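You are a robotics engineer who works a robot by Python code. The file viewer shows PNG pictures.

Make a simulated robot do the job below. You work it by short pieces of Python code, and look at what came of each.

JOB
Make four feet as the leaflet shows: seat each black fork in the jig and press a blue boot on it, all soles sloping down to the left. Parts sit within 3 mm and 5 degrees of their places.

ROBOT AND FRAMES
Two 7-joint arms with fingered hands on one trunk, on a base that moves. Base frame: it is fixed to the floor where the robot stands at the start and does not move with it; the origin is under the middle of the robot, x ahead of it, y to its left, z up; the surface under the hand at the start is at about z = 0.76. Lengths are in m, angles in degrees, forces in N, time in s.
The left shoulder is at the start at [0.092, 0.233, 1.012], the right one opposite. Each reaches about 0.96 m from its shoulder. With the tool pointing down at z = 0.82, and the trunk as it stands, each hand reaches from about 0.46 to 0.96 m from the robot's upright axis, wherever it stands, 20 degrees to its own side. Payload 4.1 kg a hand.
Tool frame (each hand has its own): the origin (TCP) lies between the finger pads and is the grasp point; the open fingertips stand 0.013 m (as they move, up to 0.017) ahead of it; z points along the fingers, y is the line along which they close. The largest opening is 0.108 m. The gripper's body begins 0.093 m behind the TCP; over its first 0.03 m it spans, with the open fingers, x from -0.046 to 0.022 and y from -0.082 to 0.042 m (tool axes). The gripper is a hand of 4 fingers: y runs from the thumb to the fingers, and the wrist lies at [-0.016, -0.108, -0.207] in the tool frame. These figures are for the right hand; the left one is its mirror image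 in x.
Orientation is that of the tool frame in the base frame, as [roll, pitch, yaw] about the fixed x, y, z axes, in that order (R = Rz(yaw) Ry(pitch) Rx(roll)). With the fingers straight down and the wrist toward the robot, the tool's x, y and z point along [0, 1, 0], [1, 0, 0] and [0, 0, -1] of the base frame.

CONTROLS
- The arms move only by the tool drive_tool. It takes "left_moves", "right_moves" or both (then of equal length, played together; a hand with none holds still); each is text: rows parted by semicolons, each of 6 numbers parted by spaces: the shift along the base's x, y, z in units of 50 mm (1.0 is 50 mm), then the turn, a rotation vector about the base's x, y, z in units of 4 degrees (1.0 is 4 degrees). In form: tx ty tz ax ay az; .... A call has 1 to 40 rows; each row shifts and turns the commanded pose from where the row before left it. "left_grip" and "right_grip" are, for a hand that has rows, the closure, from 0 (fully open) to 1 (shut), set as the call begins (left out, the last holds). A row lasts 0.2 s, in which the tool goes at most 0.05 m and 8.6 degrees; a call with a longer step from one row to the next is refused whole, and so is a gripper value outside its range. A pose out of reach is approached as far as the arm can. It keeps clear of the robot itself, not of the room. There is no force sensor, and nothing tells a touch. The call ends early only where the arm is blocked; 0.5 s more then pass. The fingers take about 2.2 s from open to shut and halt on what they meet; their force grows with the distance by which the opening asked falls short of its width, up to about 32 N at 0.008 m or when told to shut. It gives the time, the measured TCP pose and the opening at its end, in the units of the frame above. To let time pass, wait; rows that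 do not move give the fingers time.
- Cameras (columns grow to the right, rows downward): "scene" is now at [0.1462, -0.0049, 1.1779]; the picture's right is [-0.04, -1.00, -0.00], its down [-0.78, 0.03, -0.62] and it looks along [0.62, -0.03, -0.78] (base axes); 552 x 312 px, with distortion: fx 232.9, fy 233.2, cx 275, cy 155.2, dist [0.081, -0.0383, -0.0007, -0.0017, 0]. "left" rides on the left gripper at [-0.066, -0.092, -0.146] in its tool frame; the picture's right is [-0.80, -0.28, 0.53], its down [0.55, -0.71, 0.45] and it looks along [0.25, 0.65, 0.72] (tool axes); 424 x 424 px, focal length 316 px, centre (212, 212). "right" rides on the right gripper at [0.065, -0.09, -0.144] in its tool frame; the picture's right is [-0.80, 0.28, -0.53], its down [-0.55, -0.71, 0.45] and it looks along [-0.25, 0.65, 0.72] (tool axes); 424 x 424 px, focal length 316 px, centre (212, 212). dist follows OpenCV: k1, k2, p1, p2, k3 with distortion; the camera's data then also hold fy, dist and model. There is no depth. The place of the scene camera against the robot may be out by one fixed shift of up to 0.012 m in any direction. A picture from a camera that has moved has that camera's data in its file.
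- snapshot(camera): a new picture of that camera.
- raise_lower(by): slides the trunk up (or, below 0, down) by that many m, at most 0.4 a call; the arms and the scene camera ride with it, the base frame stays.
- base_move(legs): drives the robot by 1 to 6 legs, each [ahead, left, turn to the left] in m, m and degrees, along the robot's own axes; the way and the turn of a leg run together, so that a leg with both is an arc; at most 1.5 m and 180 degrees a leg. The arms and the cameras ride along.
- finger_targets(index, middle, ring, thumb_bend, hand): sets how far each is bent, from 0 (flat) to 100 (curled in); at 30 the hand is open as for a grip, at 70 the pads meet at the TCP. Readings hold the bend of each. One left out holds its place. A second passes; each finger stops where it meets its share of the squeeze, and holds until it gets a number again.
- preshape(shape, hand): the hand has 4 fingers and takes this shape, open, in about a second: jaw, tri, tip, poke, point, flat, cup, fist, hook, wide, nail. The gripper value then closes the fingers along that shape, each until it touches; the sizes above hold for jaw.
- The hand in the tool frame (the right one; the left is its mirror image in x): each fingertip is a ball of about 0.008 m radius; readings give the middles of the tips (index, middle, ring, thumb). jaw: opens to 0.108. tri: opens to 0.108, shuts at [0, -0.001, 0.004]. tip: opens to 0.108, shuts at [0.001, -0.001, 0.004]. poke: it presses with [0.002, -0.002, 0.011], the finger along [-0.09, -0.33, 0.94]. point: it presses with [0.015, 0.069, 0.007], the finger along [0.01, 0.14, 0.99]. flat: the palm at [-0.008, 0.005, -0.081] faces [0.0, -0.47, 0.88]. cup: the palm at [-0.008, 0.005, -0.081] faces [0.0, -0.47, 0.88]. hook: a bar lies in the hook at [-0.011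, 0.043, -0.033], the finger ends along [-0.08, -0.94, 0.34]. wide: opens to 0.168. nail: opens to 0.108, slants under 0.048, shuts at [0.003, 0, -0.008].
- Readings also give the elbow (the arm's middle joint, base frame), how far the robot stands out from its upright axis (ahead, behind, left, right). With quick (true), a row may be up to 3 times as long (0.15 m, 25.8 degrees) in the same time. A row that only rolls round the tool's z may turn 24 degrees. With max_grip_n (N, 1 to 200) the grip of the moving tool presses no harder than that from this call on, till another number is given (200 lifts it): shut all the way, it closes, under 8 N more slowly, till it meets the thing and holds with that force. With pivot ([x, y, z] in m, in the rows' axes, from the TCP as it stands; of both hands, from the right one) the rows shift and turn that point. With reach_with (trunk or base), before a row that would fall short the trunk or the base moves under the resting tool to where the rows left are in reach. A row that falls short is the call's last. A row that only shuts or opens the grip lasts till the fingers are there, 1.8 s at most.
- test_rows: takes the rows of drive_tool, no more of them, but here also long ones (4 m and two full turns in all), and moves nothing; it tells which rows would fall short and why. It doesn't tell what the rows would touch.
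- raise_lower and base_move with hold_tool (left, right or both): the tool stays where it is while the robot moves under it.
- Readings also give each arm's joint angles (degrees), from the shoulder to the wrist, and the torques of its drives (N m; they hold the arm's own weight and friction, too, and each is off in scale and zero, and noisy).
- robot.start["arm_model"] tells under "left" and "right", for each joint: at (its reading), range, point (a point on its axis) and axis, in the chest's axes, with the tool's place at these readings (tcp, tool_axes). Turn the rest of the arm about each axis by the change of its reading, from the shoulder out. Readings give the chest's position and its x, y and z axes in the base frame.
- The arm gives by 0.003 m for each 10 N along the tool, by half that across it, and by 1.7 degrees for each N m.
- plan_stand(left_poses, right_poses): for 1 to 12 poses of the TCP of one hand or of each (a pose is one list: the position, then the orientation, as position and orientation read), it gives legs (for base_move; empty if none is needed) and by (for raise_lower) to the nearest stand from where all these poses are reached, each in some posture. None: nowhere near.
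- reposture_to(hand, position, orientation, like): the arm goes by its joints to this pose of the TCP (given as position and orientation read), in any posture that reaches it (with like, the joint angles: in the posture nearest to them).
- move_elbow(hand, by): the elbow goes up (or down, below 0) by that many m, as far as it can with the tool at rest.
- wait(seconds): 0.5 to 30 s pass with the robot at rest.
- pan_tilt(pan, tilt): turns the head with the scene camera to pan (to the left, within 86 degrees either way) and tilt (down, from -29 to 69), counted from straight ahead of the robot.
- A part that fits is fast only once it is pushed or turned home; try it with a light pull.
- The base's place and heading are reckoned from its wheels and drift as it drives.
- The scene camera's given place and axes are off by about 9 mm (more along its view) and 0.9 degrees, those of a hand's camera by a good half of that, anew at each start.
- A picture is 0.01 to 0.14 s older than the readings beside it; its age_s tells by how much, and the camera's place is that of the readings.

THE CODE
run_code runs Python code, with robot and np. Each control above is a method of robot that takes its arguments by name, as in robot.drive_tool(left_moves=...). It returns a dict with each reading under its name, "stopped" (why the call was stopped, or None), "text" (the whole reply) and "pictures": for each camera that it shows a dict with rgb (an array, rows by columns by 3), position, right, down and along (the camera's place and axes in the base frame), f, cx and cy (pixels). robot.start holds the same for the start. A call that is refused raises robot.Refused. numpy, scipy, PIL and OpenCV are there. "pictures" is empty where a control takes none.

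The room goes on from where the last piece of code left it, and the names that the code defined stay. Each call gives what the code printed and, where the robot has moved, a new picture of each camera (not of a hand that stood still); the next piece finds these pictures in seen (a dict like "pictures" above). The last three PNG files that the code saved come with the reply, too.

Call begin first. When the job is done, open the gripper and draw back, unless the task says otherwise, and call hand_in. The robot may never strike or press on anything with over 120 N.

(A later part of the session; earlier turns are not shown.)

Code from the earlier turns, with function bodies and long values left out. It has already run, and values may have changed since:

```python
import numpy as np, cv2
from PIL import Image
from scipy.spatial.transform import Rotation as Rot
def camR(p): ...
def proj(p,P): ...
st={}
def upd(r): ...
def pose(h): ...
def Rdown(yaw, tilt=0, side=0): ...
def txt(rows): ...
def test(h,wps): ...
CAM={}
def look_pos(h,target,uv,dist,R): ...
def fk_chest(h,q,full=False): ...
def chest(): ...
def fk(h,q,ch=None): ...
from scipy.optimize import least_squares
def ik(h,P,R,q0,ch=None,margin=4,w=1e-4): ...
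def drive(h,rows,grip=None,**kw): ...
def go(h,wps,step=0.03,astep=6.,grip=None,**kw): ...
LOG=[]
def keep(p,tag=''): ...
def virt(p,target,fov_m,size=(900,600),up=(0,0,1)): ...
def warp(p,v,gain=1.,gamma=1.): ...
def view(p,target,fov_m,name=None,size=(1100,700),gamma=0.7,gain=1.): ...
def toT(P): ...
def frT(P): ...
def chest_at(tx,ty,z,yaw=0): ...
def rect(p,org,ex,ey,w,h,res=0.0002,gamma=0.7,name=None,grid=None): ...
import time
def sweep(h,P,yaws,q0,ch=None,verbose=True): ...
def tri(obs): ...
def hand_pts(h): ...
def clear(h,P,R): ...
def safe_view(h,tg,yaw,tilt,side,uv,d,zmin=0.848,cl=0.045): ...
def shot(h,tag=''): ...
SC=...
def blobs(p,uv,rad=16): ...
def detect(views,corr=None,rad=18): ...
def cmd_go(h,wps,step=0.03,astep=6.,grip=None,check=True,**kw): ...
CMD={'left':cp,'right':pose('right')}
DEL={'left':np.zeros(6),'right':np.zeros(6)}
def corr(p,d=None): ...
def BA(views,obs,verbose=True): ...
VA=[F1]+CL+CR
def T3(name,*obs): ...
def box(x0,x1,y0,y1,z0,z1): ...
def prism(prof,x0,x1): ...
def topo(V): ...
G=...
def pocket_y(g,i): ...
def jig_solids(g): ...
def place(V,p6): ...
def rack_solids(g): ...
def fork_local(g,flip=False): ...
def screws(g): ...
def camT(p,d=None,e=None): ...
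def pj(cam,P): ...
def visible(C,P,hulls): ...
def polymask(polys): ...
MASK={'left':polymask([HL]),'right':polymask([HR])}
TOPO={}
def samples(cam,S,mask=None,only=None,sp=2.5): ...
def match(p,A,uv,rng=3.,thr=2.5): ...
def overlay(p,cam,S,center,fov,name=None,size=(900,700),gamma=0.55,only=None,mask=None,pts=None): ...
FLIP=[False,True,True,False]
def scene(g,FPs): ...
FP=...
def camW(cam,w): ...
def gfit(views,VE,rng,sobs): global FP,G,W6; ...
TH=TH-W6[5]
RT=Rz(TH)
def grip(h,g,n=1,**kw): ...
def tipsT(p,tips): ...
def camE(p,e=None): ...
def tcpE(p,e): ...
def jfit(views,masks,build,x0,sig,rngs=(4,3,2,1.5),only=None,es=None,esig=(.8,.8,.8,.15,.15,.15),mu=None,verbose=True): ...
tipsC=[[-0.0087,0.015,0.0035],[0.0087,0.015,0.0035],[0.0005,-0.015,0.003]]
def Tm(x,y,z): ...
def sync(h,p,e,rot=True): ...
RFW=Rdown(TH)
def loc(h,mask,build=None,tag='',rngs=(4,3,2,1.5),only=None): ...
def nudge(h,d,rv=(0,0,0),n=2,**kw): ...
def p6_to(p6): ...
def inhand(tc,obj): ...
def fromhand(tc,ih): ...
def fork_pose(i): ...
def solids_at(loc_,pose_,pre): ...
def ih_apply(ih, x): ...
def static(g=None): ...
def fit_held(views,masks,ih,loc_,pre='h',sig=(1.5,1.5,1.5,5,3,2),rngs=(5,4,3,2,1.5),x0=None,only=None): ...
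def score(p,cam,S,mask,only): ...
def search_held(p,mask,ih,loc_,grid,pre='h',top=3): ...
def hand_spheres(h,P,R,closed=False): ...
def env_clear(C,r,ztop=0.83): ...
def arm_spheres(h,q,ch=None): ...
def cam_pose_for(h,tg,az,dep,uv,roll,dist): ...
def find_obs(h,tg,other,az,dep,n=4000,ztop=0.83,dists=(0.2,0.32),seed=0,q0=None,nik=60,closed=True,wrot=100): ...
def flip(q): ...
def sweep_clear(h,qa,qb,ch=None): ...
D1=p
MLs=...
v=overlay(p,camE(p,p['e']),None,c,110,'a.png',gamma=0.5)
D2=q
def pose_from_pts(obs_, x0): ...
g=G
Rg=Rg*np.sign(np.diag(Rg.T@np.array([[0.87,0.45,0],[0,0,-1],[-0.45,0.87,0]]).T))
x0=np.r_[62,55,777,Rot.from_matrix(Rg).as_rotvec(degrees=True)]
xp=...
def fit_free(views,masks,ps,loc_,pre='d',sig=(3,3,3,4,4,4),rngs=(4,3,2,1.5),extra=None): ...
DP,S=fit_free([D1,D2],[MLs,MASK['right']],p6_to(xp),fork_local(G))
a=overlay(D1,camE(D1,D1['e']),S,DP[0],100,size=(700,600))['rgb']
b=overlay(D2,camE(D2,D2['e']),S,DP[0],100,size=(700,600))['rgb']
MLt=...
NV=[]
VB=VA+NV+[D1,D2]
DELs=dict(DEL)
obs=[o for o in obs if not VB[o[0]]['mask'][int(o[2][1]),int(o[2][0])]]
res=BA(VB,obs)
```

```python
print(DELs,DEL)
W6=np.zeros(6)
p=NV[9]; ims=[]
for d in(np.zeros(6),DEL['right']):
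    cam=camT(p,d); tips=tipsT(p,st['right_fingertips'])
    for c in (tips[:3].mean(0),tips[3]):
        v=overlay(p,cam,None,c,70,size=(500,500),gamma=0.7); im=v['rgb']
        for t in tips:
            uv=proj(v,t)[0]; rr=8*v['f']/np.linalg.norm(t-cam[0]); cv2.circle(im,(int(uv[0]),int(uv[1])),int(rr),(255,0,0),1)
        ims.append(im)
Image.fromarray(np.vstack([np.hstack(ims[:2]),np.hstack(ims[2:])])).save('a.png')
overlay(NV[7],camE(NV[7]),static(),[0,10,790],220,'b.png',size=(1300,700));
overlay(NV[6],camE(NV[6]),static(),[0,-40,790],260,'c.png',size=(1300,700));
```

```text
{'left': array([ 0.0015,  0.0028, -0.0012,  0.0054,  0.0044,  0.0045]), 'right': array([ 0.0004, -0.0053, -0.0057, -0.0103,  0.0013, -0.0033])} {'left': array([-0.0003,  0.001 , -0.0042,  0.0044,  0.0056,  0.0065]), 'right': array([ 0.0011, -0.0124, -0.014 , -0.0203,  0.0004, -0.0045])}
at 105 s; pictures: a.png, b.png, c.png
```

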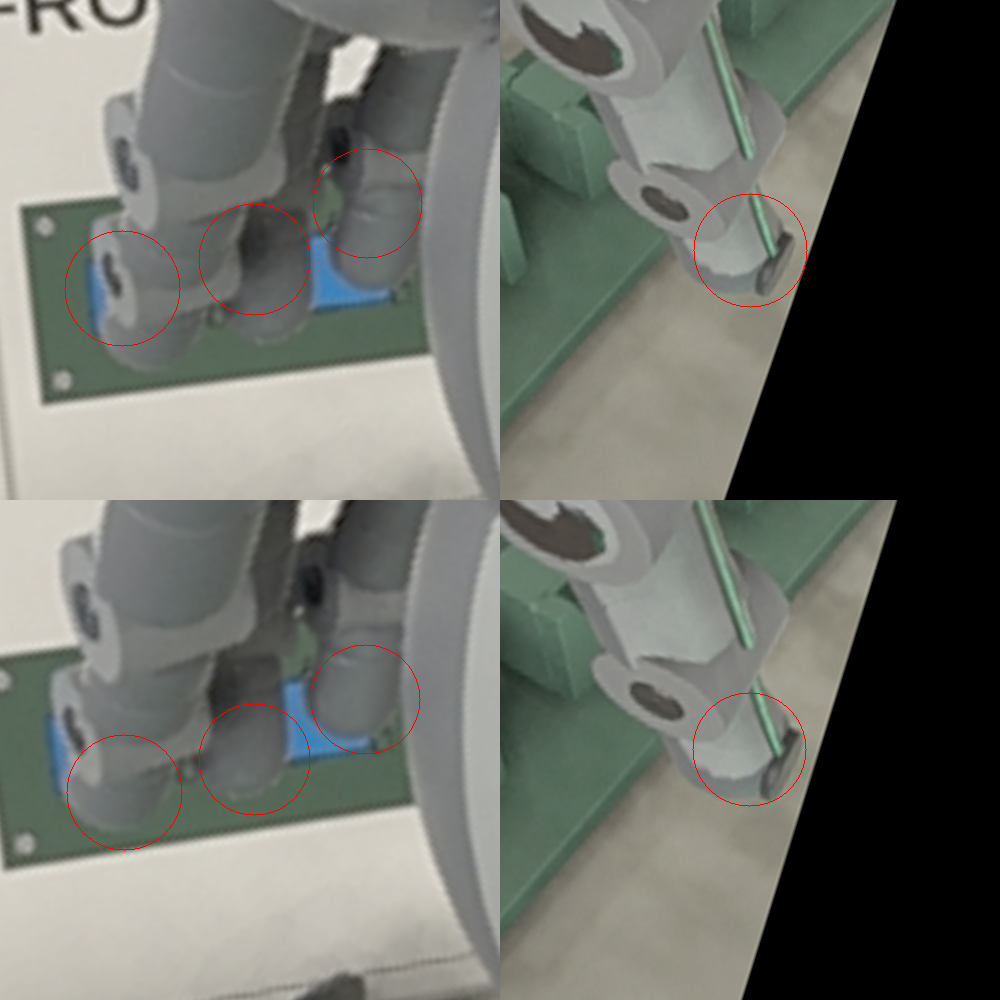

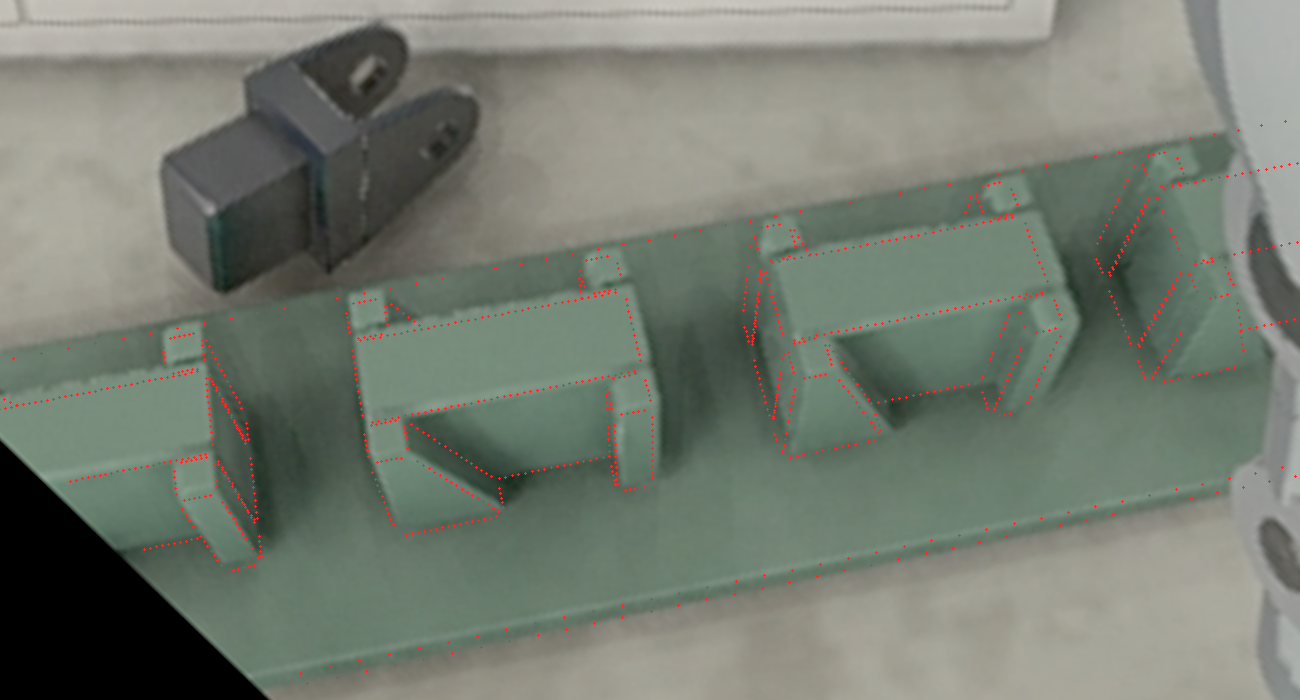

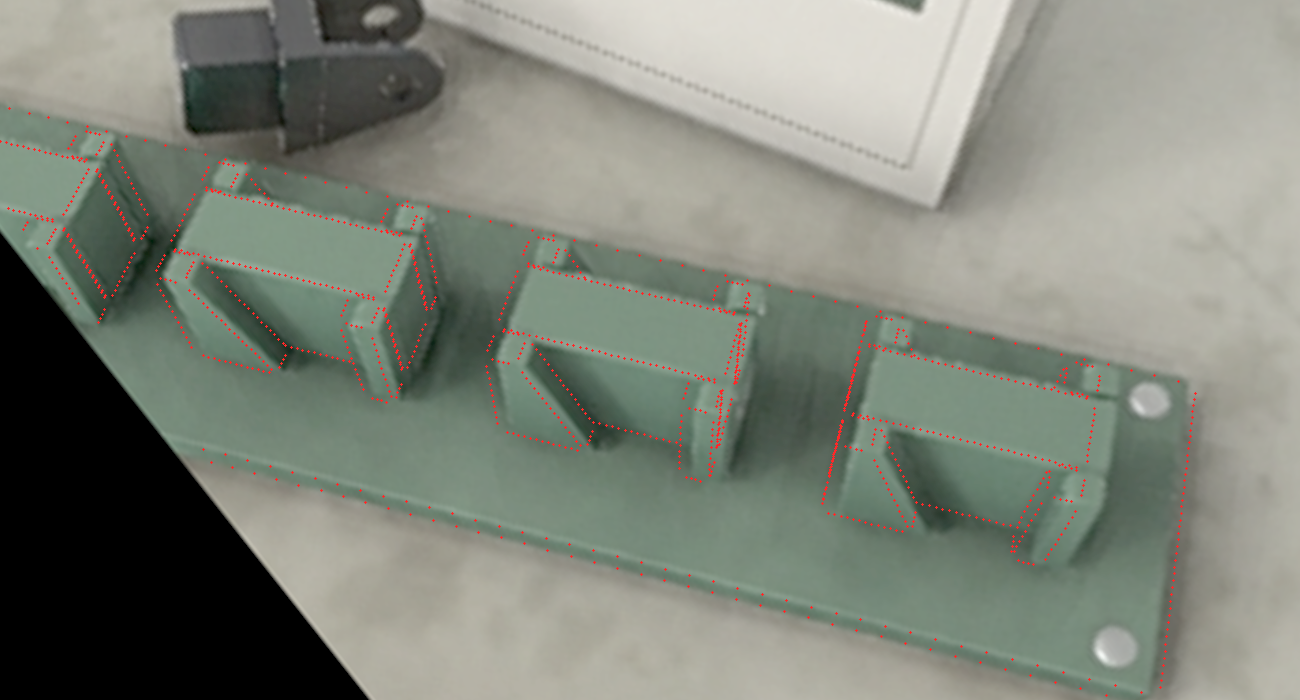

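```python
G.update(pitch=70.,y0=0.,pl=150.,sl=142.5,yo=22.5,yi=17.,pz=767.5,bz=799.5,sz=768.6,rz=799.5,bc=1.0,iw=8.2,bw=7.8,wz=799.5,tz=761.)
def jig_solids(g):
    S={'jplate':box(-g['pw'],g['pw'],-g['pl'],g['pl'],g['tz'],g['pz'])}
    for i in range(4):
        y=pocket_y(g,i); S['jblk%d'%i]=box(-g['bw'],g['bw'],y-g['yo'],y+g['yo'],g['pz'],g['bz'])
        for s,n in((-1,'f'),(1,'b')):
            a,b=sorted((s*(g['bw']+.2),s*g['ow']))
            S['jw%s%d'%(n,i)]=prism([(y+g['yo'],g['pz']),(y+g['yo'],g['wz']),(y+g['yi2'],g['wz']),(y+g['yw'],g['pz'])],a,b)
            S['jp%s%d'%(n,i)]=box(a,b,y-g['yo'],y-g['yi'],g['pz'],g['wz'])
    return S
G['yi2']=17.
TOPO.clear()
for f_ in FP: f_[2]=800.; f_[3:]=0
d6=np.r_[DP[0]+[-3,-4,7.5],Rot.from_matrix(DP[1]).as_rotvec(degrees=True)]
FP5=[f_.copy() for f_ in FP]+[d6]
GK=[k for k in G if k not in('ci','bc','iw','tc','y0')]
def scene5(g,fp,drop):
    S=jig_solids(g); S.update(rack_solids(g))
    for i in([0,4,2,3] if drop else [0,1,2,3]):
        for k,V in fork_local(g,FLIP[i] if i<4 else False).items(): S['f%d%s'%(i,k)]=place(V,fp[i])
    return S
def gfit(views,VE,rng,sobs,hs=8.):
    global G,FP5,W6
    M=[]
    for p,e in zip(views,VE):
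        cam=camW(camT(p,None,e),W6); A,uv=samples(cam,scene5(G,FP5,p['drop']),p['mask']); M.append(match(p,A,uv,rng) if len(A) else None)
    nG=len(GK); nv=len(views); sc6=np.array([1e3,1e3,1e3,57.3,57.3,57.3]); nF=30
    x0=np.r_[[G[k] for k in GK],np.concatenate(FP5),DEL['left']*sc6,DEL['right']*sc6,W6,np.concatenate(VE)]
    def unpack(x):
        g=dict(G); g.update(zip(GK,x[:nG])); fp=list(x[nG:nG+nF].reshape(-1,6)); o=nG+nF
        return g,fp,{'left':x[o:o+6]/sc6,'right':x[o+6:o+12]/sc6},x[o+12:o+18],x[o+18:].reshape(-1,6)
    def rv(i,V,sc,d,w,e):
        p=views[i]; cam=camW(camT(p,d[p['hand']],e),w); r=[]
        if M[i] is not None:
            A,m,wt=M[i]; P=V[A[:,0].astype(int)]*(1-A[:,2:3])+V[A[:,1].astype(int)]*A[:,2:3]
            r.append(((pj(cam,P)-m)*A[:,3:5]).sum(1)*wt*0.7)
        for o in sobs:
            if o[0]==i: r+=[(pj(cam,sc[o[1]])[0]-o[2])*1.]*4
        return np.concatenate(r)
    def f(x):
        g,fp,d,w,ve=unpack(x); V={b:np.vstack(list(scene5(g,fp,b).values())) for b in(False,True)}; sc=screws(g)
        return [rv(i,V[views[i]['drop']],sc,d,w,ve[i]) for i in range(nv)]
    sig=np.r_[np.full(nG,2.),np.tile([2,5,2,1,1,1.5],5),np.tile([hs,hs,hs,.6,.6,.6],2),[5,5,5,.1,.1,2],np.tile([.7,.7,.7,.12,.12,.12],nv)]
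    mu=x0.copy(); mu[nG+nF:]=0; x=x0.copy()
    for it in range(3):
        rl=f(x); r=np.concatenate(rl); offs=np.r_[0,np.cumsum([len(a) for a in rl])]; J=np.zeros((len(r),len(x))); ns=nG+nF+18
        for k in range(ns):
            xx=x.copy(); xx[k]+=0.01; J[:,k]=(np.concatenate(f(xx))-r)/0.01
        for k in range(6):
            xx=x.copy(); xx[ns+k::6]+=0.01; dr=(np.concatenate(f(xx))-r)/0.01
            for i in range(nv): J[offs[i]:offs[i+1],ns+6*i+k]=dr[offs[i]:offs[i+1]]
        w=1/(1+(r/(0.15*rng+.15))**2)
        H=J.T@(J*w[:,None])+np.diag(1/sig**2); x=x-np.linalg.solve(H,J.T@(w*r)+(x-mu)/sig**2)
    G,FP5,d,W6,ve=unpack(x); DEL.update(d); sd=np.sqrt(np.diag(np.linalg.inv(H)))
    print('n',len(r),'med %.3f'%np.median(np.abs(r)),'L',np.round(x[nG+nF:nG+nF+6],2),'R',np.round(x[nG+nF+6:nG+nF+12],2),'W',np.round(W6,2))
    return list(ve),sd
VE=[np.zeros(6) for _ in VB]; W6=np.array([0,-0.6,0,0,0,0.])
t0=time.time()
for rng in(5,4,3,2,1.5,1.5): VE,sd=gfit(VB,VE,rng,obs)
print(time.time()-t0)
print({k:round(float(v),2) for k,v in G.items()}); print(np.array(FP5)); print(np.array(VE).std(0)); print(sd[len(GK)+30:len(GK)+48])
for p,e in zip(VB,VE): p['e']=e
overlay(NV[7],camE(NV[7],NV[7]['e']),scene5(G,FP5,True),[20,20,790],200,'a.png',size=(1300,700));
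overlay(NV[0],camE(NV[0],NV[0]['e']),scene5(G,FP5,True),[20,60,790],200,'b.png',size=(1300,700));
```

```text
n 30382 med 0.371 L [-0.68  0.91 -4.56  0.27  0.3   0.31] R [  2.24  -9.47 -15.04  -0.53  -0.09  -0.19] W [-0.25  0.5  -0.12 -0.28  0.2  -0.08]
n 30096 med 0.231 L [-0.48  0.94 -5.06  0.33  0.21  0.3 ] R [  1.98  -8.2  -15.77  -0.24   0.04  -0.1 ] W [-0.12  0.99 -0.68 -0.23  0.23 -0.04]
n 29940 med 0.176 L [-0.48  0.98 -5.43  0.38  0.19  0.32] R [  1.83  -7.79 -15.88  -0.15   0.09  -0.04] W [ 0.04  1.16 -1.09 -0.15  0.22  0.01]
n 29642 med 0.151 L [-0.48  1.   -5.55  0.4   0.18  0.33] R [  1.81  -7.64 -15.86  -0.11   0.09  -0.02] W [ 0.12  1.23 -1.22 -0.1   0.19  0.03]
n 29191 med 0.143 L [-0.5   0.94 -5.57  0.39  0.18  0.34] R [  1.88  -7.6  -15.81  -0.11   0.08  -0.02] W [ 0.15  1.25 -1.24 -0.08  0.18  0.04]
n 29201 med 0.143 L [-0.58  0.87 -5.59  0.38  0.2   0.34] R [  1.99  -7.66 -15.8   -0.12   0.05  -0.02] W [ 0.16  1.25 -1.3  -0.06  0.17  0.04]
54.74458646774292
{'pw': 35.8, 'pl': 151.74, 'pz': 768.13, 'tz': 761.34, 'bw': 8.55, 'bz': 798.78, 'ow': 14.65, 'pitch': 70.14, 'y0': 0.0, 'yo': 23.03, 'yi': 16.46, 'yw': 3.72, 'fw': 11.98, 'fl': 16.76, 'fh': 9.05, 'tw': 8.36, 'tl': 12.31, 'th': 30.95, 'tc': 1.2, 'hy': -4.54, 'hz': -18.33, 'hr': 9.87, 'ci': 8.0, 'rx': 0.03, 'ry': 337.16, 'ra': -0.02, 'rw': 25.74, 'rl': 139.77, 'rrw': 7.31, 'rrl': 124.76, 'rz': 801.62, 'sw': 28.02, 'sl': 144.33, 'rsw': 18.44, 'rsl': 131.85, 'sz': 768.72, 'bc': 1.0, 'iw': 8.2, 'wz': 799.54, 'yi2': 17.19}
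[[  0.1738 429.4371 799.9201  -0.2681   0.6     -0.0692]
 [  0.108  369.232  799.9183  -0.0999   0.611   -0.0454]
 [  0.0662 307.0996 799.9155  -0.2879   0.6208  -0.3772]
 [  0.0782 243.2311 799.8784  -0.0729   0.6289   0.0595]
 [ 60.9773  61.1879 775.5819 -75.8231 -21.6484  26.3686]]
[0.704  0.7932 0.4418 0.0684 0.0459 0.0703]
[0.6634 0.5787 0.8588 0.0593 0.0555 0.0557 0.8101 0.6994 0.8639 0.0858 0.0938 0.0677 0.2431 0.2359 1.31   0.0429 0.0623 0.0628]
at 105 s; pictures: a.png, b.png
```

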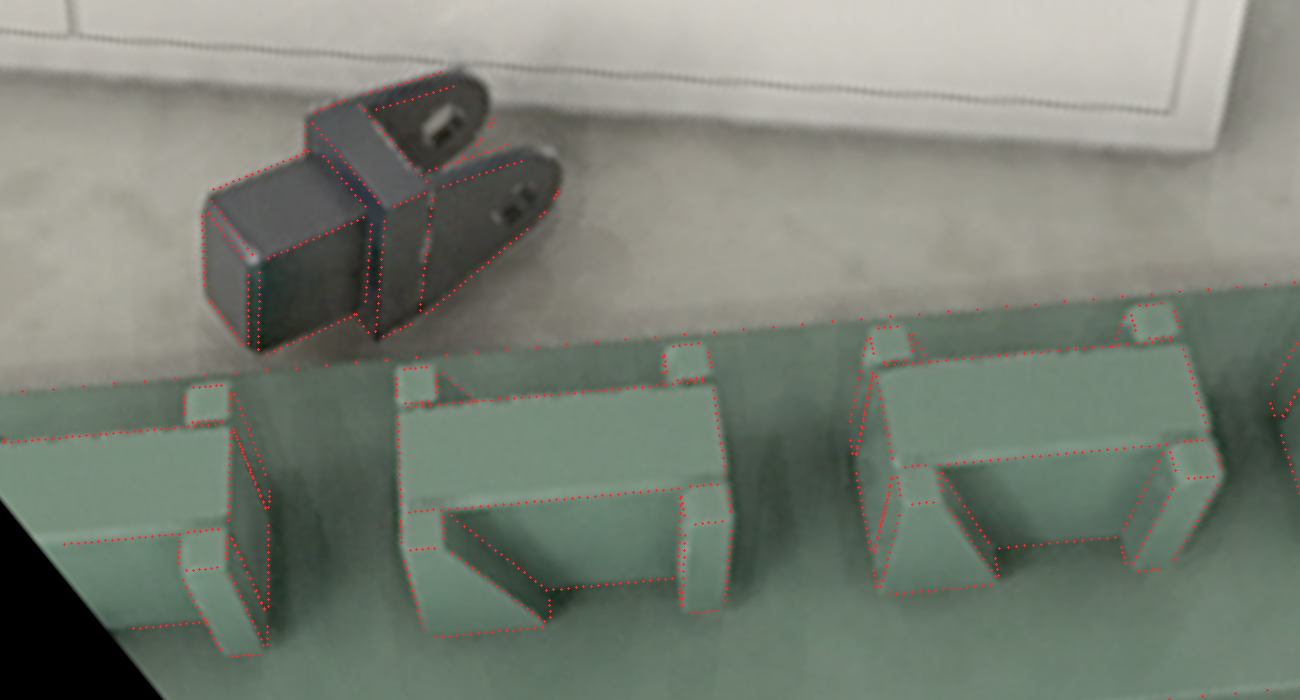

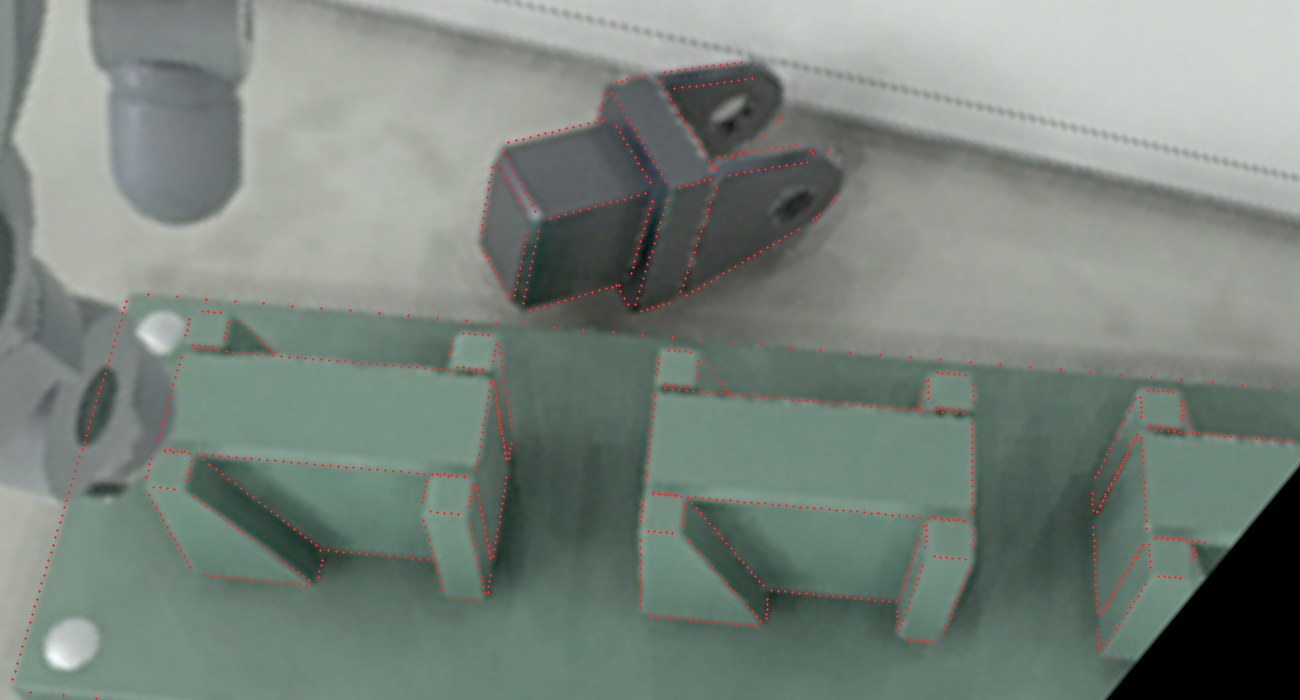

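```python
G.update(fb1=15.,fb2=16.3,fl=17.,fl2=17.,ci=8.3)
def fork_local(g,flip=False):
    c=g['tc']; S={'bridge':prism([(g['fl'],g['fh']),(-g['fl2'],g['fh']),(-g['fb2'],0),(g['fb1'],0)],-g['fw'],g['fw'])}
    S['tenon']=np.vstack([box(-g['tw'],g['tw'],-g['tl'],g['tl'],g['fh'],g['th']-c),[(x*(g['tw']-c),y*(g['tl']-c),g['th']) for x in(-1,1) for y in(-1,1)]])
    prof=[(g['fb1'],0),(-g['fb2'],0)]+[(g['hy']+g['hr']*np.cos(a),g['hz']+g['hr']*np.sin(a)) for a in np.radians([-170,-142,-114,-86,-58,-30])]
    S['ckf']=prism(prof,-g['fw'],-g['ci']); S['ckb']=prism(prof,g['ci'],g['fw'])
    if flip: S={k:v*[-1,-1,1] for k,v in S.items()}
    return S
TOPO.clear(); GK=[k for k in G if k not in('bc','iw','tc','y0')]
for rng in(3,2,1.5): VE,sd=gfit(VB,VE,rng,obs)
print({k:round(float(v),2) for k,v in G.items()}); print(np.array(FP5))
for p,e in zip(VB,VE): p['e']=e
FP=FP5[:4]; FORKS={i:fork_pose(i) for i in(0,2,3)}; FORKS[1]=p6_to(FP5[4]); PY=[pocket_y(G,i) for i in range(4)]
print(min(V[:,2].min() for V in solids_at(fork_local(G),FORKS[1],'d').values()))
ims=[]
for p,tp in((NV[0],[[-0.001,0.0145,0.004],[0.0004,-0.0156,0.0031]]),([q for q in LOG if q['tag']=='closed'][0],tipsC)):
    cam=camT(p); tp=tipsT(p,tp); v=overlay(p,cam,None,tp.mean(0),70,size=(650,650),gamma=0.7); im=v['rgb']
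    for t in tp:
        uv=proj(v,t)[0]; cv2.circle(im,(int(uv[0]),int(uv[1])),int(7.5*v['f']/np.linalg.norm(t-cam[0])),(255,0,0),1)
    ims.append(im)
Image.fromarray(np.hstack(ims)).save('a.png')
overlay(NV[6],camE(NV[6],NV[6]['e']),static(),[50,55,780],100,'b.png');
```

```text
n 29759 med 0.161 L [-0.71  0.73 -5.64  0.35  0.23  0.35] R [  2.22  -7.72 -15.73  -0.14   0.01  -0.02] W [ 0.16  1.26 -1.16 -0.07  0.21  0.03]
n 29507 med 0.145 L [-0.71  0.79 -5.66  0.36  0.23  0.34] R [  2.13  -7.78 -15.79  -0.15   0.03  -0.03] W [ 0.18  1.27 -1.22 -0.05  0.18  0.04]
n 29141 med 0.136 L [-0.66  0.84 -5.64  0.37  0.22  0.35] R [  2.    -7.74 -15.82  -0.14   0.05  -0.03] W [ 0.21  1.29 -1.27 -0.03  0.16  0.05]
{'pw': 35.8, 'pl': 152.12, 'pz': 768.19, 'tz': 761.4, 'bw': 8.56, 'bz': 798.86, 'ow': 14.65, 'pitch': 70.13, 'y0': 0.0, 'yo': 23.03, 'yi': 16.45, 'yw': 3.72, 'fw': 12.01, 'fl': 17.03, 'fh': 9.13, 'tw': 8.36, 'tl': 12.34, 'th': 31.04, 'tc': 1.2, 'hy': -4.14, 'hz': -17.51, 'hr': 10.64, 'ci': 9.27, 'rx': 0.06, 'ry': 337.29, 'ra': -0.03, 'rw': 25.76, 'rl': 139.86, 'rrw': 7.32, 'rrl': 124.86, 'rz': 801.75, 'sw': 28.03, 'sl': 144.35, 'rsw': 18.43, 'rsl': 131.93, 'sz': 768.79, 'bc': 1.0, 'iw': 8.2, 'wz': 799.59, 'yi2': 17.2, 'fb1': 15.01, 'fb2': 16.82, 'fl2': 16.66}
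[[  0.1567 429.4051 800.006   -0.4288   0.5353   0.0902]
 [  0.1497 369.2284 799.9761  -0.3024   0.5132   0.1415]
 [  0.1829 307.1949 799.9155  -0.4365   0.3481   0.0415]
 [  0.0737 243.1873 799.9104  -0.15     0.6019   0.114 ]
 [ 61.0126  61.1327 775.5284 -75.9852 -21.3295  27.0538]]
760.6748196265088
at 105 s; pictures: a.png, b.png
```

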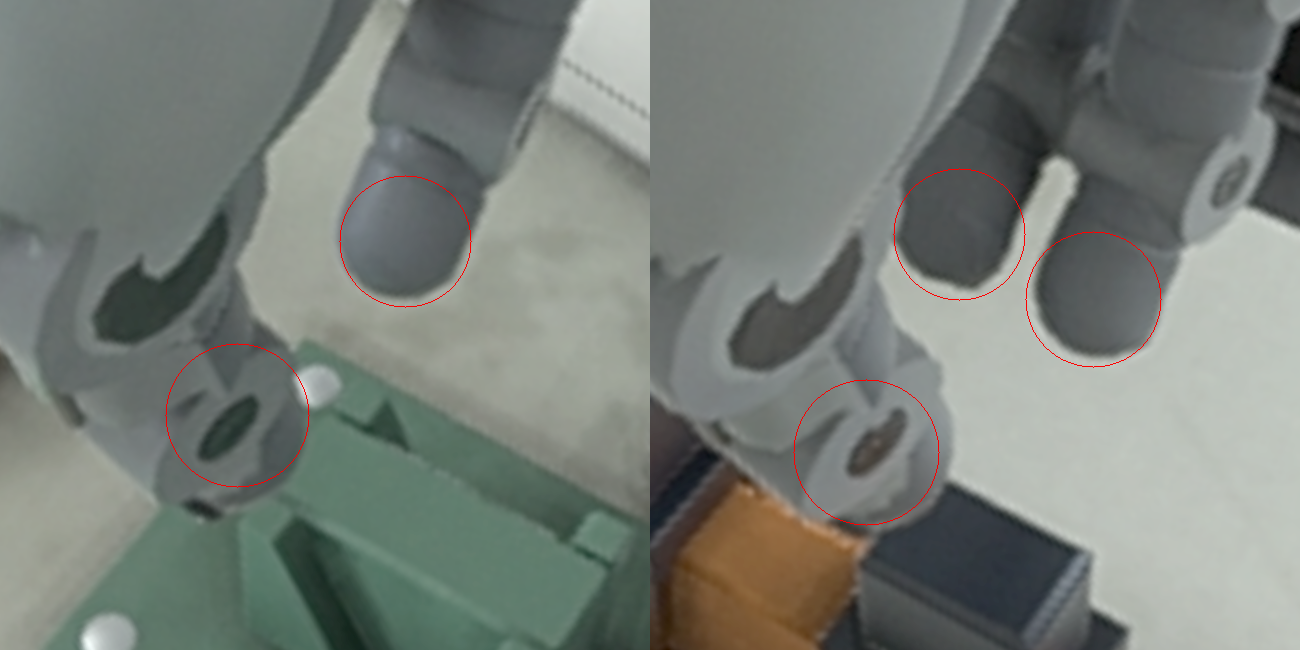

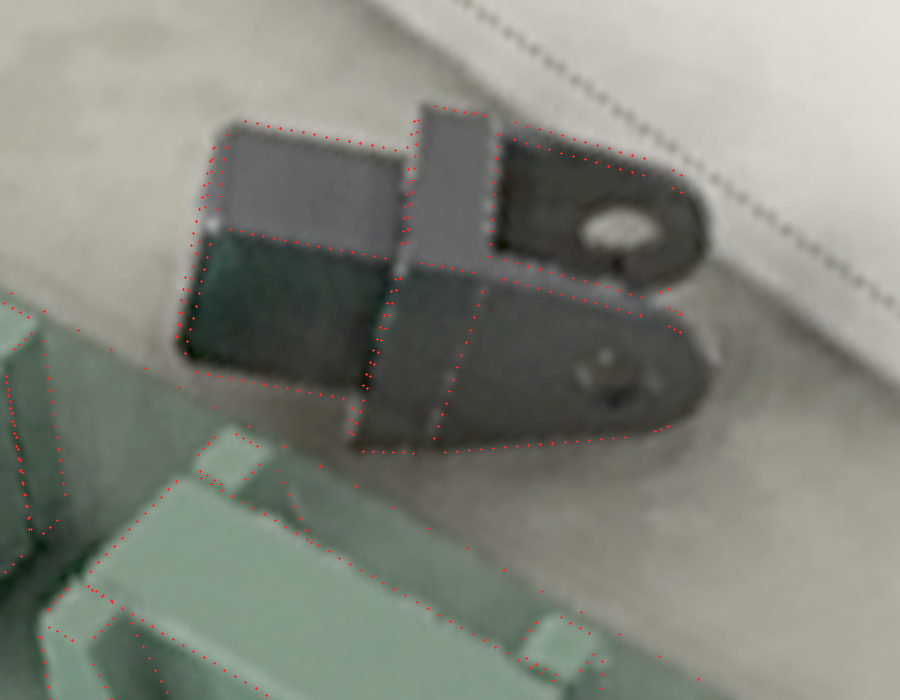

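```python
B0=lambda x,es:static()
def loc(h,mask,build=None,tag='',rngs=(4,3,2,1.5),only=None,quiet=False):
    p=shot(h,tag); p['mask']=mask
    x,es,sd=jfit([p],[mask],build or B0,np.zeros(0),np.zeros(0),rngs=rngs,only=only,verbose=False); p['e']=es[0]
    c,Rr=tcpE(p,es[0]); p['c']=c; p['R']=Rr
    if not quiet: print(h,'seen at',np.round(c,1),'vs cmd',np.round(c-toT(CMD[h][0])*1000,1),np.round(Rot.from_matrix(RT@Rr@CMD[h][1].T).as_rotvec(degrees=True)@RT,2),'e',np.round(es[0],1))
    return p
def servo(h,c,R,mask,tol=0.6,n=4,**kw):
    for k in range(n+1):
        p=loc(h,mask,quiet=True,**kw); d=np.array(c)-p['c']; rv=Rot.from_matrix(RT.T@R@p['R'].T).as_rotvec(degrees=True)
        print('  servo off',np.round(-d,1),np.round(-rv,2),'e',np.round(p['e'][:3],1))
        if (np.abs(d).max()<tol and np.abs(rv).max()<0.5) or k==n: break
        if np.abs(d).max()>7: raise RuntimeError('far off')
        nudge(h,d*0.9,rv*0.8)
    CMD[h]=(Tm(*p['c']),RT@p['R']); return p
MLto=polymask([[(0,140),(75,118),(118,120),(140,140),(180,175),(208,208),(220,238),(210,252),(192,258),(215,290),(238,310),(244,345),(215,352),(175,350),(130,355),(118,325),(60,295),(0,370)]])
cmd_go('right',[(Tm(-30,-230,930),Rdown(TH+10))])
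grip('left',0.56)
f=FORKS[3][0]
cmd_go('left',[(Tm(f[0],f[1],880),RFW)]); cmd_go('left',[(Tm(f[0],f[1],850),RFW)],step=0.01)
p=servo('left',[f[0],f[1],850],RFW,MLto,tol=1.5)
cmd_go('left',[(Tm(f[0],f[1],823),RFW)],step=0.007)
p=servo('left',[f[0],f[1],822],RFW,MLto)
overlay(p,camE(p,p['e']),static(),[0,240,810],100,'a.png',mask=MLto);
```

```text
right T [ -32.7 -232.2  928.3] err [-2.7 -2.2 -1.7] [-0.2  -0.03 -0.03] w 0.1077
left T [  0.8 244.4 877.1] err [ 0.7  1.2 -2.9] [ 0.    0.4  -0.13] w 0.0438
left T [  1.1 244.5 848. ] err [ 1.   1.3 -2. ] [ 0.    0.4  -0.13] w 0.0438
  servo off [ 0.5  2.9 -2.4] [-0.07  0.63 -0.19] e [-0.7  0.3  1. ]
  servo off [ 0.6 -0.4 -2.6] [ 0.11  0.05 -0.34] e [ 0.  -0.3  0.3]
  servo off [ 0.5 -0.2  2.3] [0.05 0.06 0.21] e [-0.1  0.1 -0.1]
  servo off [ 0.1 -0.3 -0.9] [0.06 0.08 0.31] e [0.5 0.2 0.6]
left T [ -0.4 243.5 825.5] err [-0.5  0.3  2.5] [-0.1  -0.4  -0.23] w 0.0438
  servo off [0.1 0.7 1.9] [-0.17 -0.17 -0.26] e [ 0.4 -0.9 -0.2]
  servo off [0.2 1.6 1.5] [-0.07 -0.24 -0.26] e [0.6 1.  0.3]
  servo off [ 0.7 -1.4 -2. ] [0.08 0.26 0.15] e [ 1.4  0.5 -0.2]
  servo off [-1.6 -0.3 -0. ] [-0.15 -0.27  0.29] e [ 0.1 -0.4  0.2]
  servo off [-1.3  0.5 -0.3] [-0.1  -0.14 -0.21] e [-1.1  0.2  0.8]
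at 119 s; pictures: scene, right, left, a.png
```

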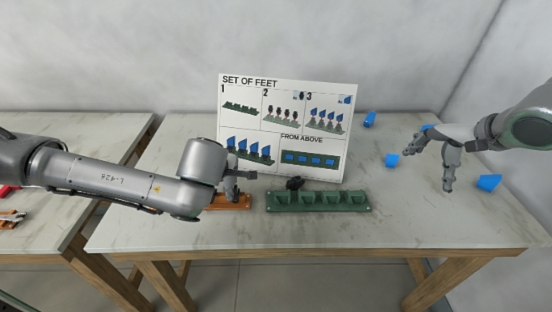

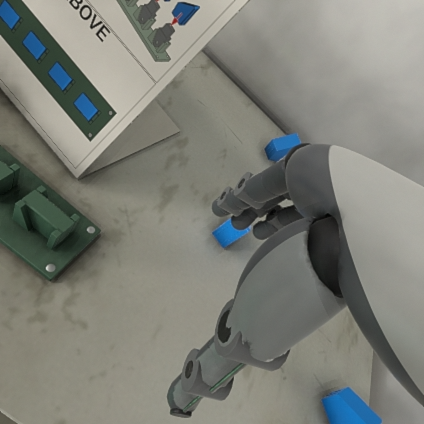

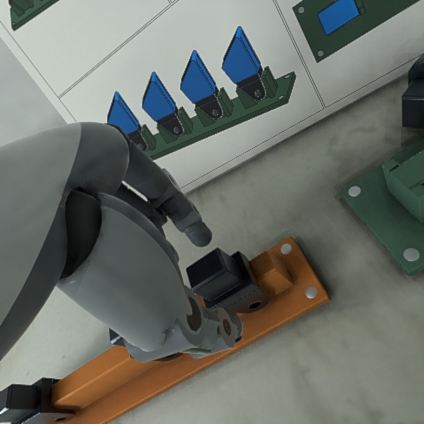

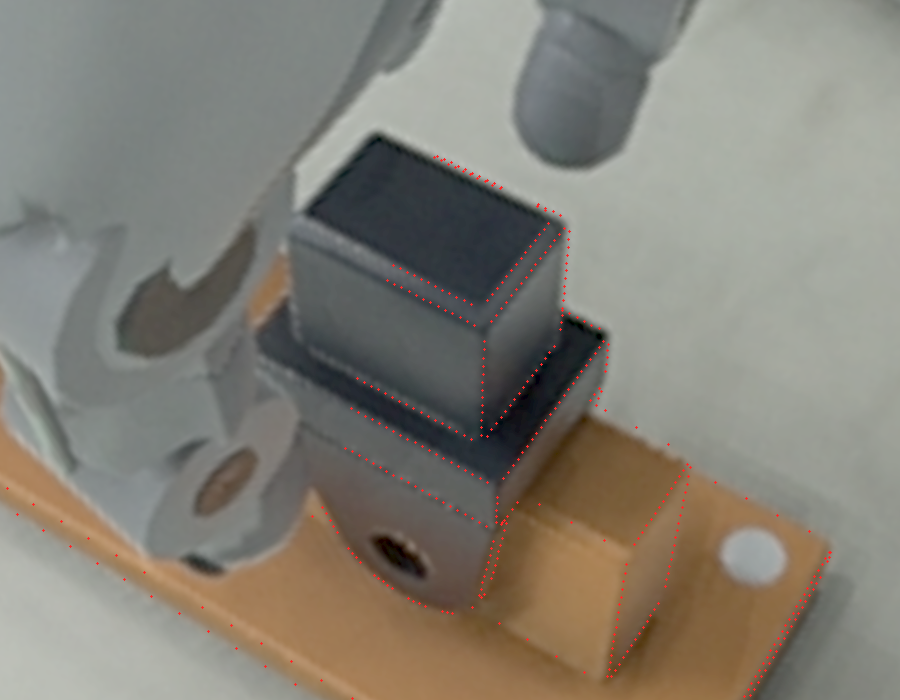

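```python
def tips(h): print('   w',st[h+'_width'],st[h+'_bend'],np.round(np.array(st[h+'_fingertips'])[[0,1,3]]*1000,1).tolist())
grip('left',1.0,max_grip_n=12); tips('left')
MLtg=polymask([[(0,140),(75,118),(118,120),(140,140),(175,182),(205,218),(224,250),(212,248),(194,256),(200,272),(222,280),(231,296),(222,313),(175,340),(135,346),(122,320),(60,295),(0,370)]])
p=loc('left',MLtg); IH=inhand((p['c'],p['R']),FORKS[3]); print(IH[0])
F3=FORKS.pop(3)
IHa,fp,S=fit_held([p],[MLtg],IH,fork_local(G),rngs=(3,2,1.5))
nudge('left',[0,0,10],n=3)
ims=[]
for k in range(3):
    p=shot('left','test'); tips('left')
    IHa,fp,S=fit_held([p],[MLtg],IHa,fork_local(G),rngs=(4,3,2,1.5))
    ims.append(overlay(p,camE(p,p['e']),S,fp[0]+[0,0,5],60,size=(500,600),mask=MLtg)['rgb'])
    if k<2: upd(robot.wait(seconds=8))
Image.fromarray(np.hstack(ims)).save('a.png')
```

```text
w 0.0117 [66.0, 97.0, 99.0, 64.0] [[-1.1, 11.9, 4.5], [9.1, -4.9, -57.3], [-0.9, -15.9, 2.7]]
left seen at [ -0.7 243.9 821.7] vs cmd [0.5 0.2 0. ] [-0.01  0.04  0.11] e [-0.7  0.3  0.8 -0.1  0.  -0. ]
[-0.7042  0.7205 21.8289]
fit n 1120 med 0.15 x [-0.19 -0.69  0.11 -0.53  1.33  0.54] sd [0.36 0.66 1.03 0.55 0.6  0.78] 
  e [[-0.79  0.24  0.76 -0.06 -0.02 -0.02]]
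part at [ -0.5 243.5 799.7] rot [ 1.2  0.  -0.4] in hand [-0.4  0.2 21.9]
   w 0.0115 [66.0, 100.0, 100.0, 64.0] [[-2.0, 11.3, 5.1], [8.3, -1.9, -62.7], [-0.9, -15.9, 2.7]]
fit n 1189 med 0.15 x [-1.49 -0.77  0.76 -1.34 -1.36  0.58] sd [0.36 0.65 1.03 0.53 0.48 0.7 ] 
  e [[-0.31  1.23 -0.14  0.07  0.02 -0.14]]
part at [ -0.4 243.3 810.2] rot [-0.1 -1.3 -1.1] in hand [-2.4 -0.  22.7]
   w 0.0107 [66.0, 100.0, 100.0, 64.0] [[-2.0, 11.3, 5.1], [8.3, -1.9, -62.7], [-0.9, -15.9, 2.7]]
fit n 1165 med 0.15 x [-0.07 -0.07 -0.26  0.19  0.01  0.3 ] sd [0.36 0.65 1.02 0.52 0.5  0.73] 
  e [[-0.33  1.15 -0.56  0.08  0.01 -0.12]]
part at [ -0.5 243.1 810.2] rot [ 0.  -1.2 -1.5] in hand [-2.5 -0.2 22.4]
   w 0.0117 [66.0, 100.0, 100.0, 64.0] [[-1.5, 11.9, 3.8], [8.3, -1.9, -62.7], [-0.9, -15.9, 2.7]]
fit n 1183 med 0.15 x [ 0.25 -0.11 -0.42  0.27 -0.29 -0.68] sd [0.36 0.66 1.03 0.54 0.5  0.71] 
  e [[-0.31  1.17 -0.5   0.06  0.01 -0.13]]
part at [ -0.8 243.1 810.6] rot [-0.3 -0.8 -0.7] in hand [-2.3 -0.4 22. ]
at 138 s; pictures: scene, left, a.png
```

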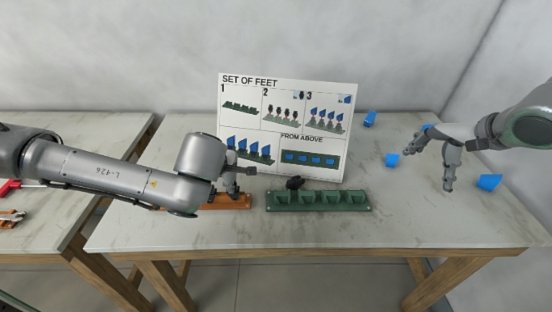

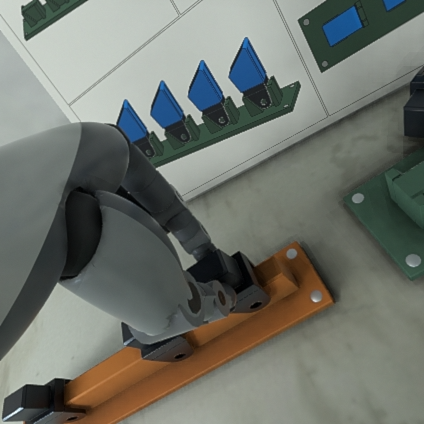

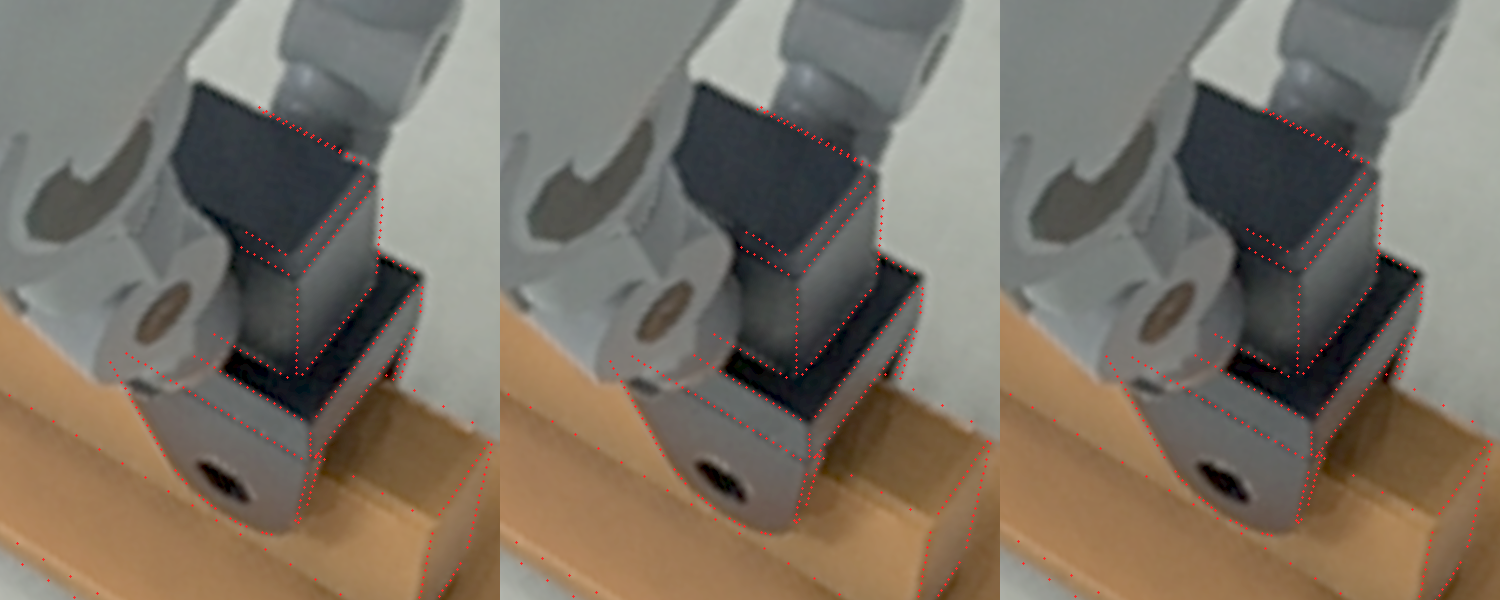

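```python
nudge('left',[0,0,26],n=5)
ims=[]
for k in range(3):
    p=shot('left','test'); tips('left')
    IHa,fp,S=fit_held([p],[MLtg],IHa,fork_local(G),rngs=(5,4,3,2,1.5))
    ims.append(overlay(p,camE(p,p['e']),S,fp[0]+[0,0,5],60,size=(500,600),mask=MLtg)['rgb'])
    if k<2: upd(robot.wait(seconds=6))
Image.fromarray(np.hstack(ims)).save('a.png')
```

```text
w 0.0117 [66.0, 100.0, 100.0, 64.0] [[-1.5, 11.9, 3.8], [8.3, -1.9, -62.7], [-0.9, -15.9, 2.7]]
fit n 1064 med 0.14 x [-0.2  -0.68  0.98 -2.85 -0.99 -1.81] sd [0.4  0.76 1.15 0.77 1.08 1.14] 
  e [[ 1.65 -0.48  0.65 -0.08 -0.13 -0.1 ]]
part at [  3.4 237.9 834.8] rot [-1.4 -3.8  1.2] in hand [-2.9  0.1 22.9]
   w 0.0117 [66.0, 100.0, 100.0, 64.0] [[-1.5, 11.9, 3.8], [8.3, -1.9, -62.7], [-0.9, -15.9, 2.7]]
fit n 1057 med 0.15 x [ 0.08 -0.05  0.23  0.04 -0.11 -1.39] sd [0.4  0.76 1.13 0.77 1.1  1.06] 
  e [[ 1.79 -0.45  0.49 -0.05 -0.11 -0.07]]
part at [  3.5 238.1 834.8] rot [-1.4 -3.8  2.6] in hand [-2.9  0.1 23.1]
   w 0.0117 [66.0, 100.0, 100.0, 64.0] [[-1.5, 11.9, 3.8], [8.3, -1.9, -62.7], [-0.9, -15.9, 2.7]]
fit n 1066 med 0.14 x [ 0.08 -0.01  0.09  0.05  0.44 -0.8 ] sd [0.4  0.76 1.13 0.76 1.08 1.05] 
  e [[ 1.8  -0.45  0.51 -0.05 -0.11 -0.07]]
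part at [  3.6 238.3 834.7] rot [-1.  -3.7  3.4] in hand [-2.6  0.1 23.2]
at 152 s; pictures: scene, left, a.png
```

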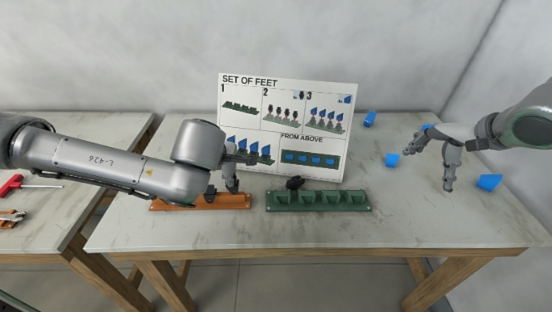

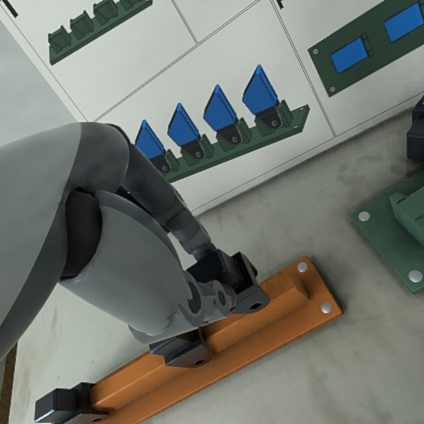

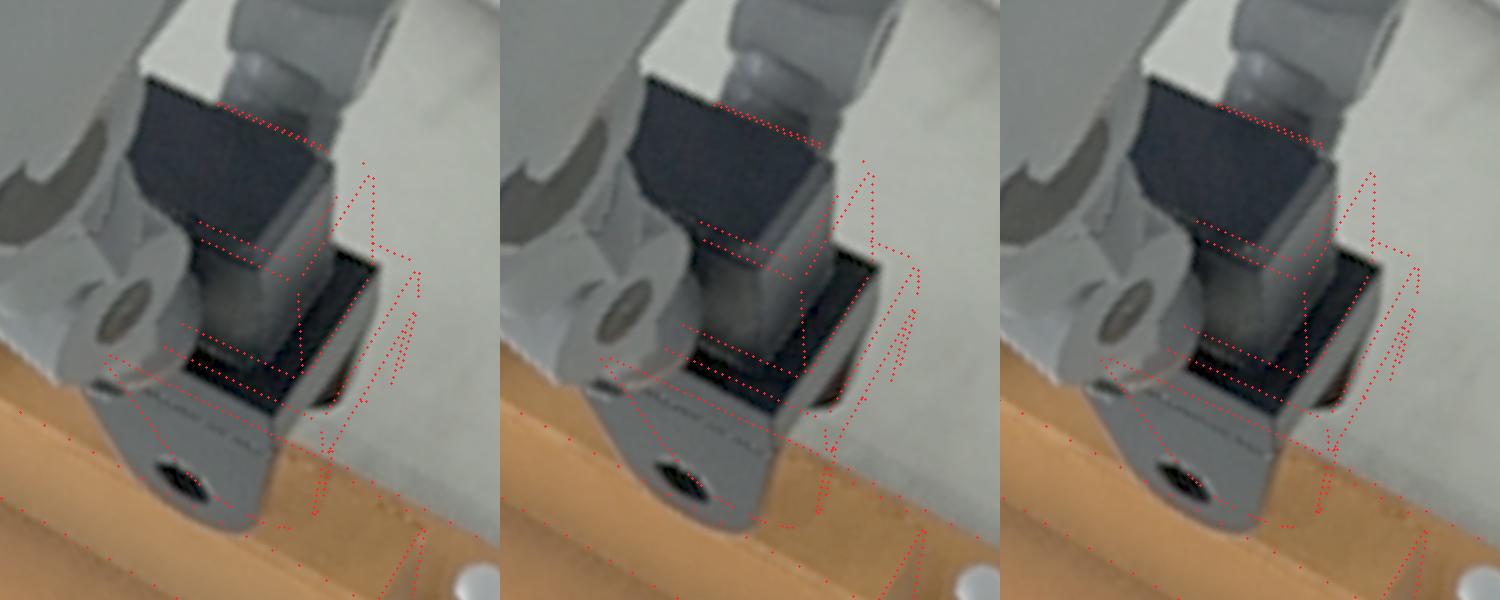

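```python
for h in('left','right'):
    D=[]
    for p_ in LOG:
        if p_.get('hand')==h:
            P,R=p_['tcp']; Rc=camR(p_); D.append(np.r_[R.T@(p_['position']-P)*1000,Rot.from_matrix((R.T@Rc)@CAM[h][1].T).as_rotvec(degrees=True)])
    D=np.array(D); print(h,len(D),'median',np.median(D,0),'std',D.std(0)); print(np.round(D[-12:],2))
print(st['left_position'],toT(pose('left')[0]),toT(CMD['left'][0]))
```

```text
left 45 median [ -65.6005  -91.9654 -146.923     0.0221   -0.0427   -0.0768] std [1.1163 1.0225 0.6705 0.0734 0.0923 0.0841]
[[ -64.82  -92.92 -146.14   -0.1    -0.09   -0.1 ]
 [ -65.96  -92.82 -145.94    0.04   -0.22   -0.11]
 [ -64.53  -92.67 -147.05    0.07   -0.31   -0.2 ]
 [ -65.53  -91.83 -146.73    0.17    0.     -0.06]
 [ -65.66  -90.42 -146.38    0.12    0.02   -0.06]
 [ -65.58  -90.65 -146.28    0.07    0.01   -0.  ]
 [ -67.04  -91.89 -145.77   -0.08   -0.03   -0.12]
 [ -66.93  -91.61 -146.14    0.01   -0.12   -0.2 ]
 [ -66.67  -91.97 -146.08   -0.04   -0.13   -0.07]
 [ -63.45  -94.38 -147.21    0.11   -0.06    0.  ]
 [ -63.45  -94.38 -147.21    0.13   -0.08   -0.01]
 [ -63.45  -94.38 -147.21    0.13   -0.08   -0.01]]
right 12 median [  64.416   -89.5355 -145.0801    0.0751   -0.2108    0.1552] std [0.8097 1.0002 0.589  0.095  0.071  0.0434]
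[[  65.1   -88.16 -144.31    0.07   -0.26    0.14]
 [  63.25  -89.48 -144.49    0.08   -0.26    0.16]
 [  64.41  -88.17 -145.86    0.13   -0.21    0.21]
 [  64.47  -90.95 -145.37   -0.03   -0.06    0.08]
 [  63.83  -90.15 -144.74    0.3    -0.22    0.2 ]
 [  63.61  -90.57 -144.54    0.15   -0.21    0.14]
 [  63.2   -89.31 -144.95    0.01   -0.3     0.12]
 [  64.05  -89.6  -146.17   -0.08   -0.1     0.23]
 [  65.12  -90.48 -144.64    0.1    -0.16    0.16]
 [  64.43  -88.66 -145.21    0.14   -0.15    0.15]
 [  65.76  -88.68 -145.61    0.07   -0.28    0.22]
 [  65.48  -91.1  -145.75   -0.     -0.15    0.15]]
[0.3715, 0.1794, 0.8588] [0.0013 0.24   0.8588] [-0.0012  0.2437  0.8577]
at 152 s; pictures: none, as the robot has not moved
```

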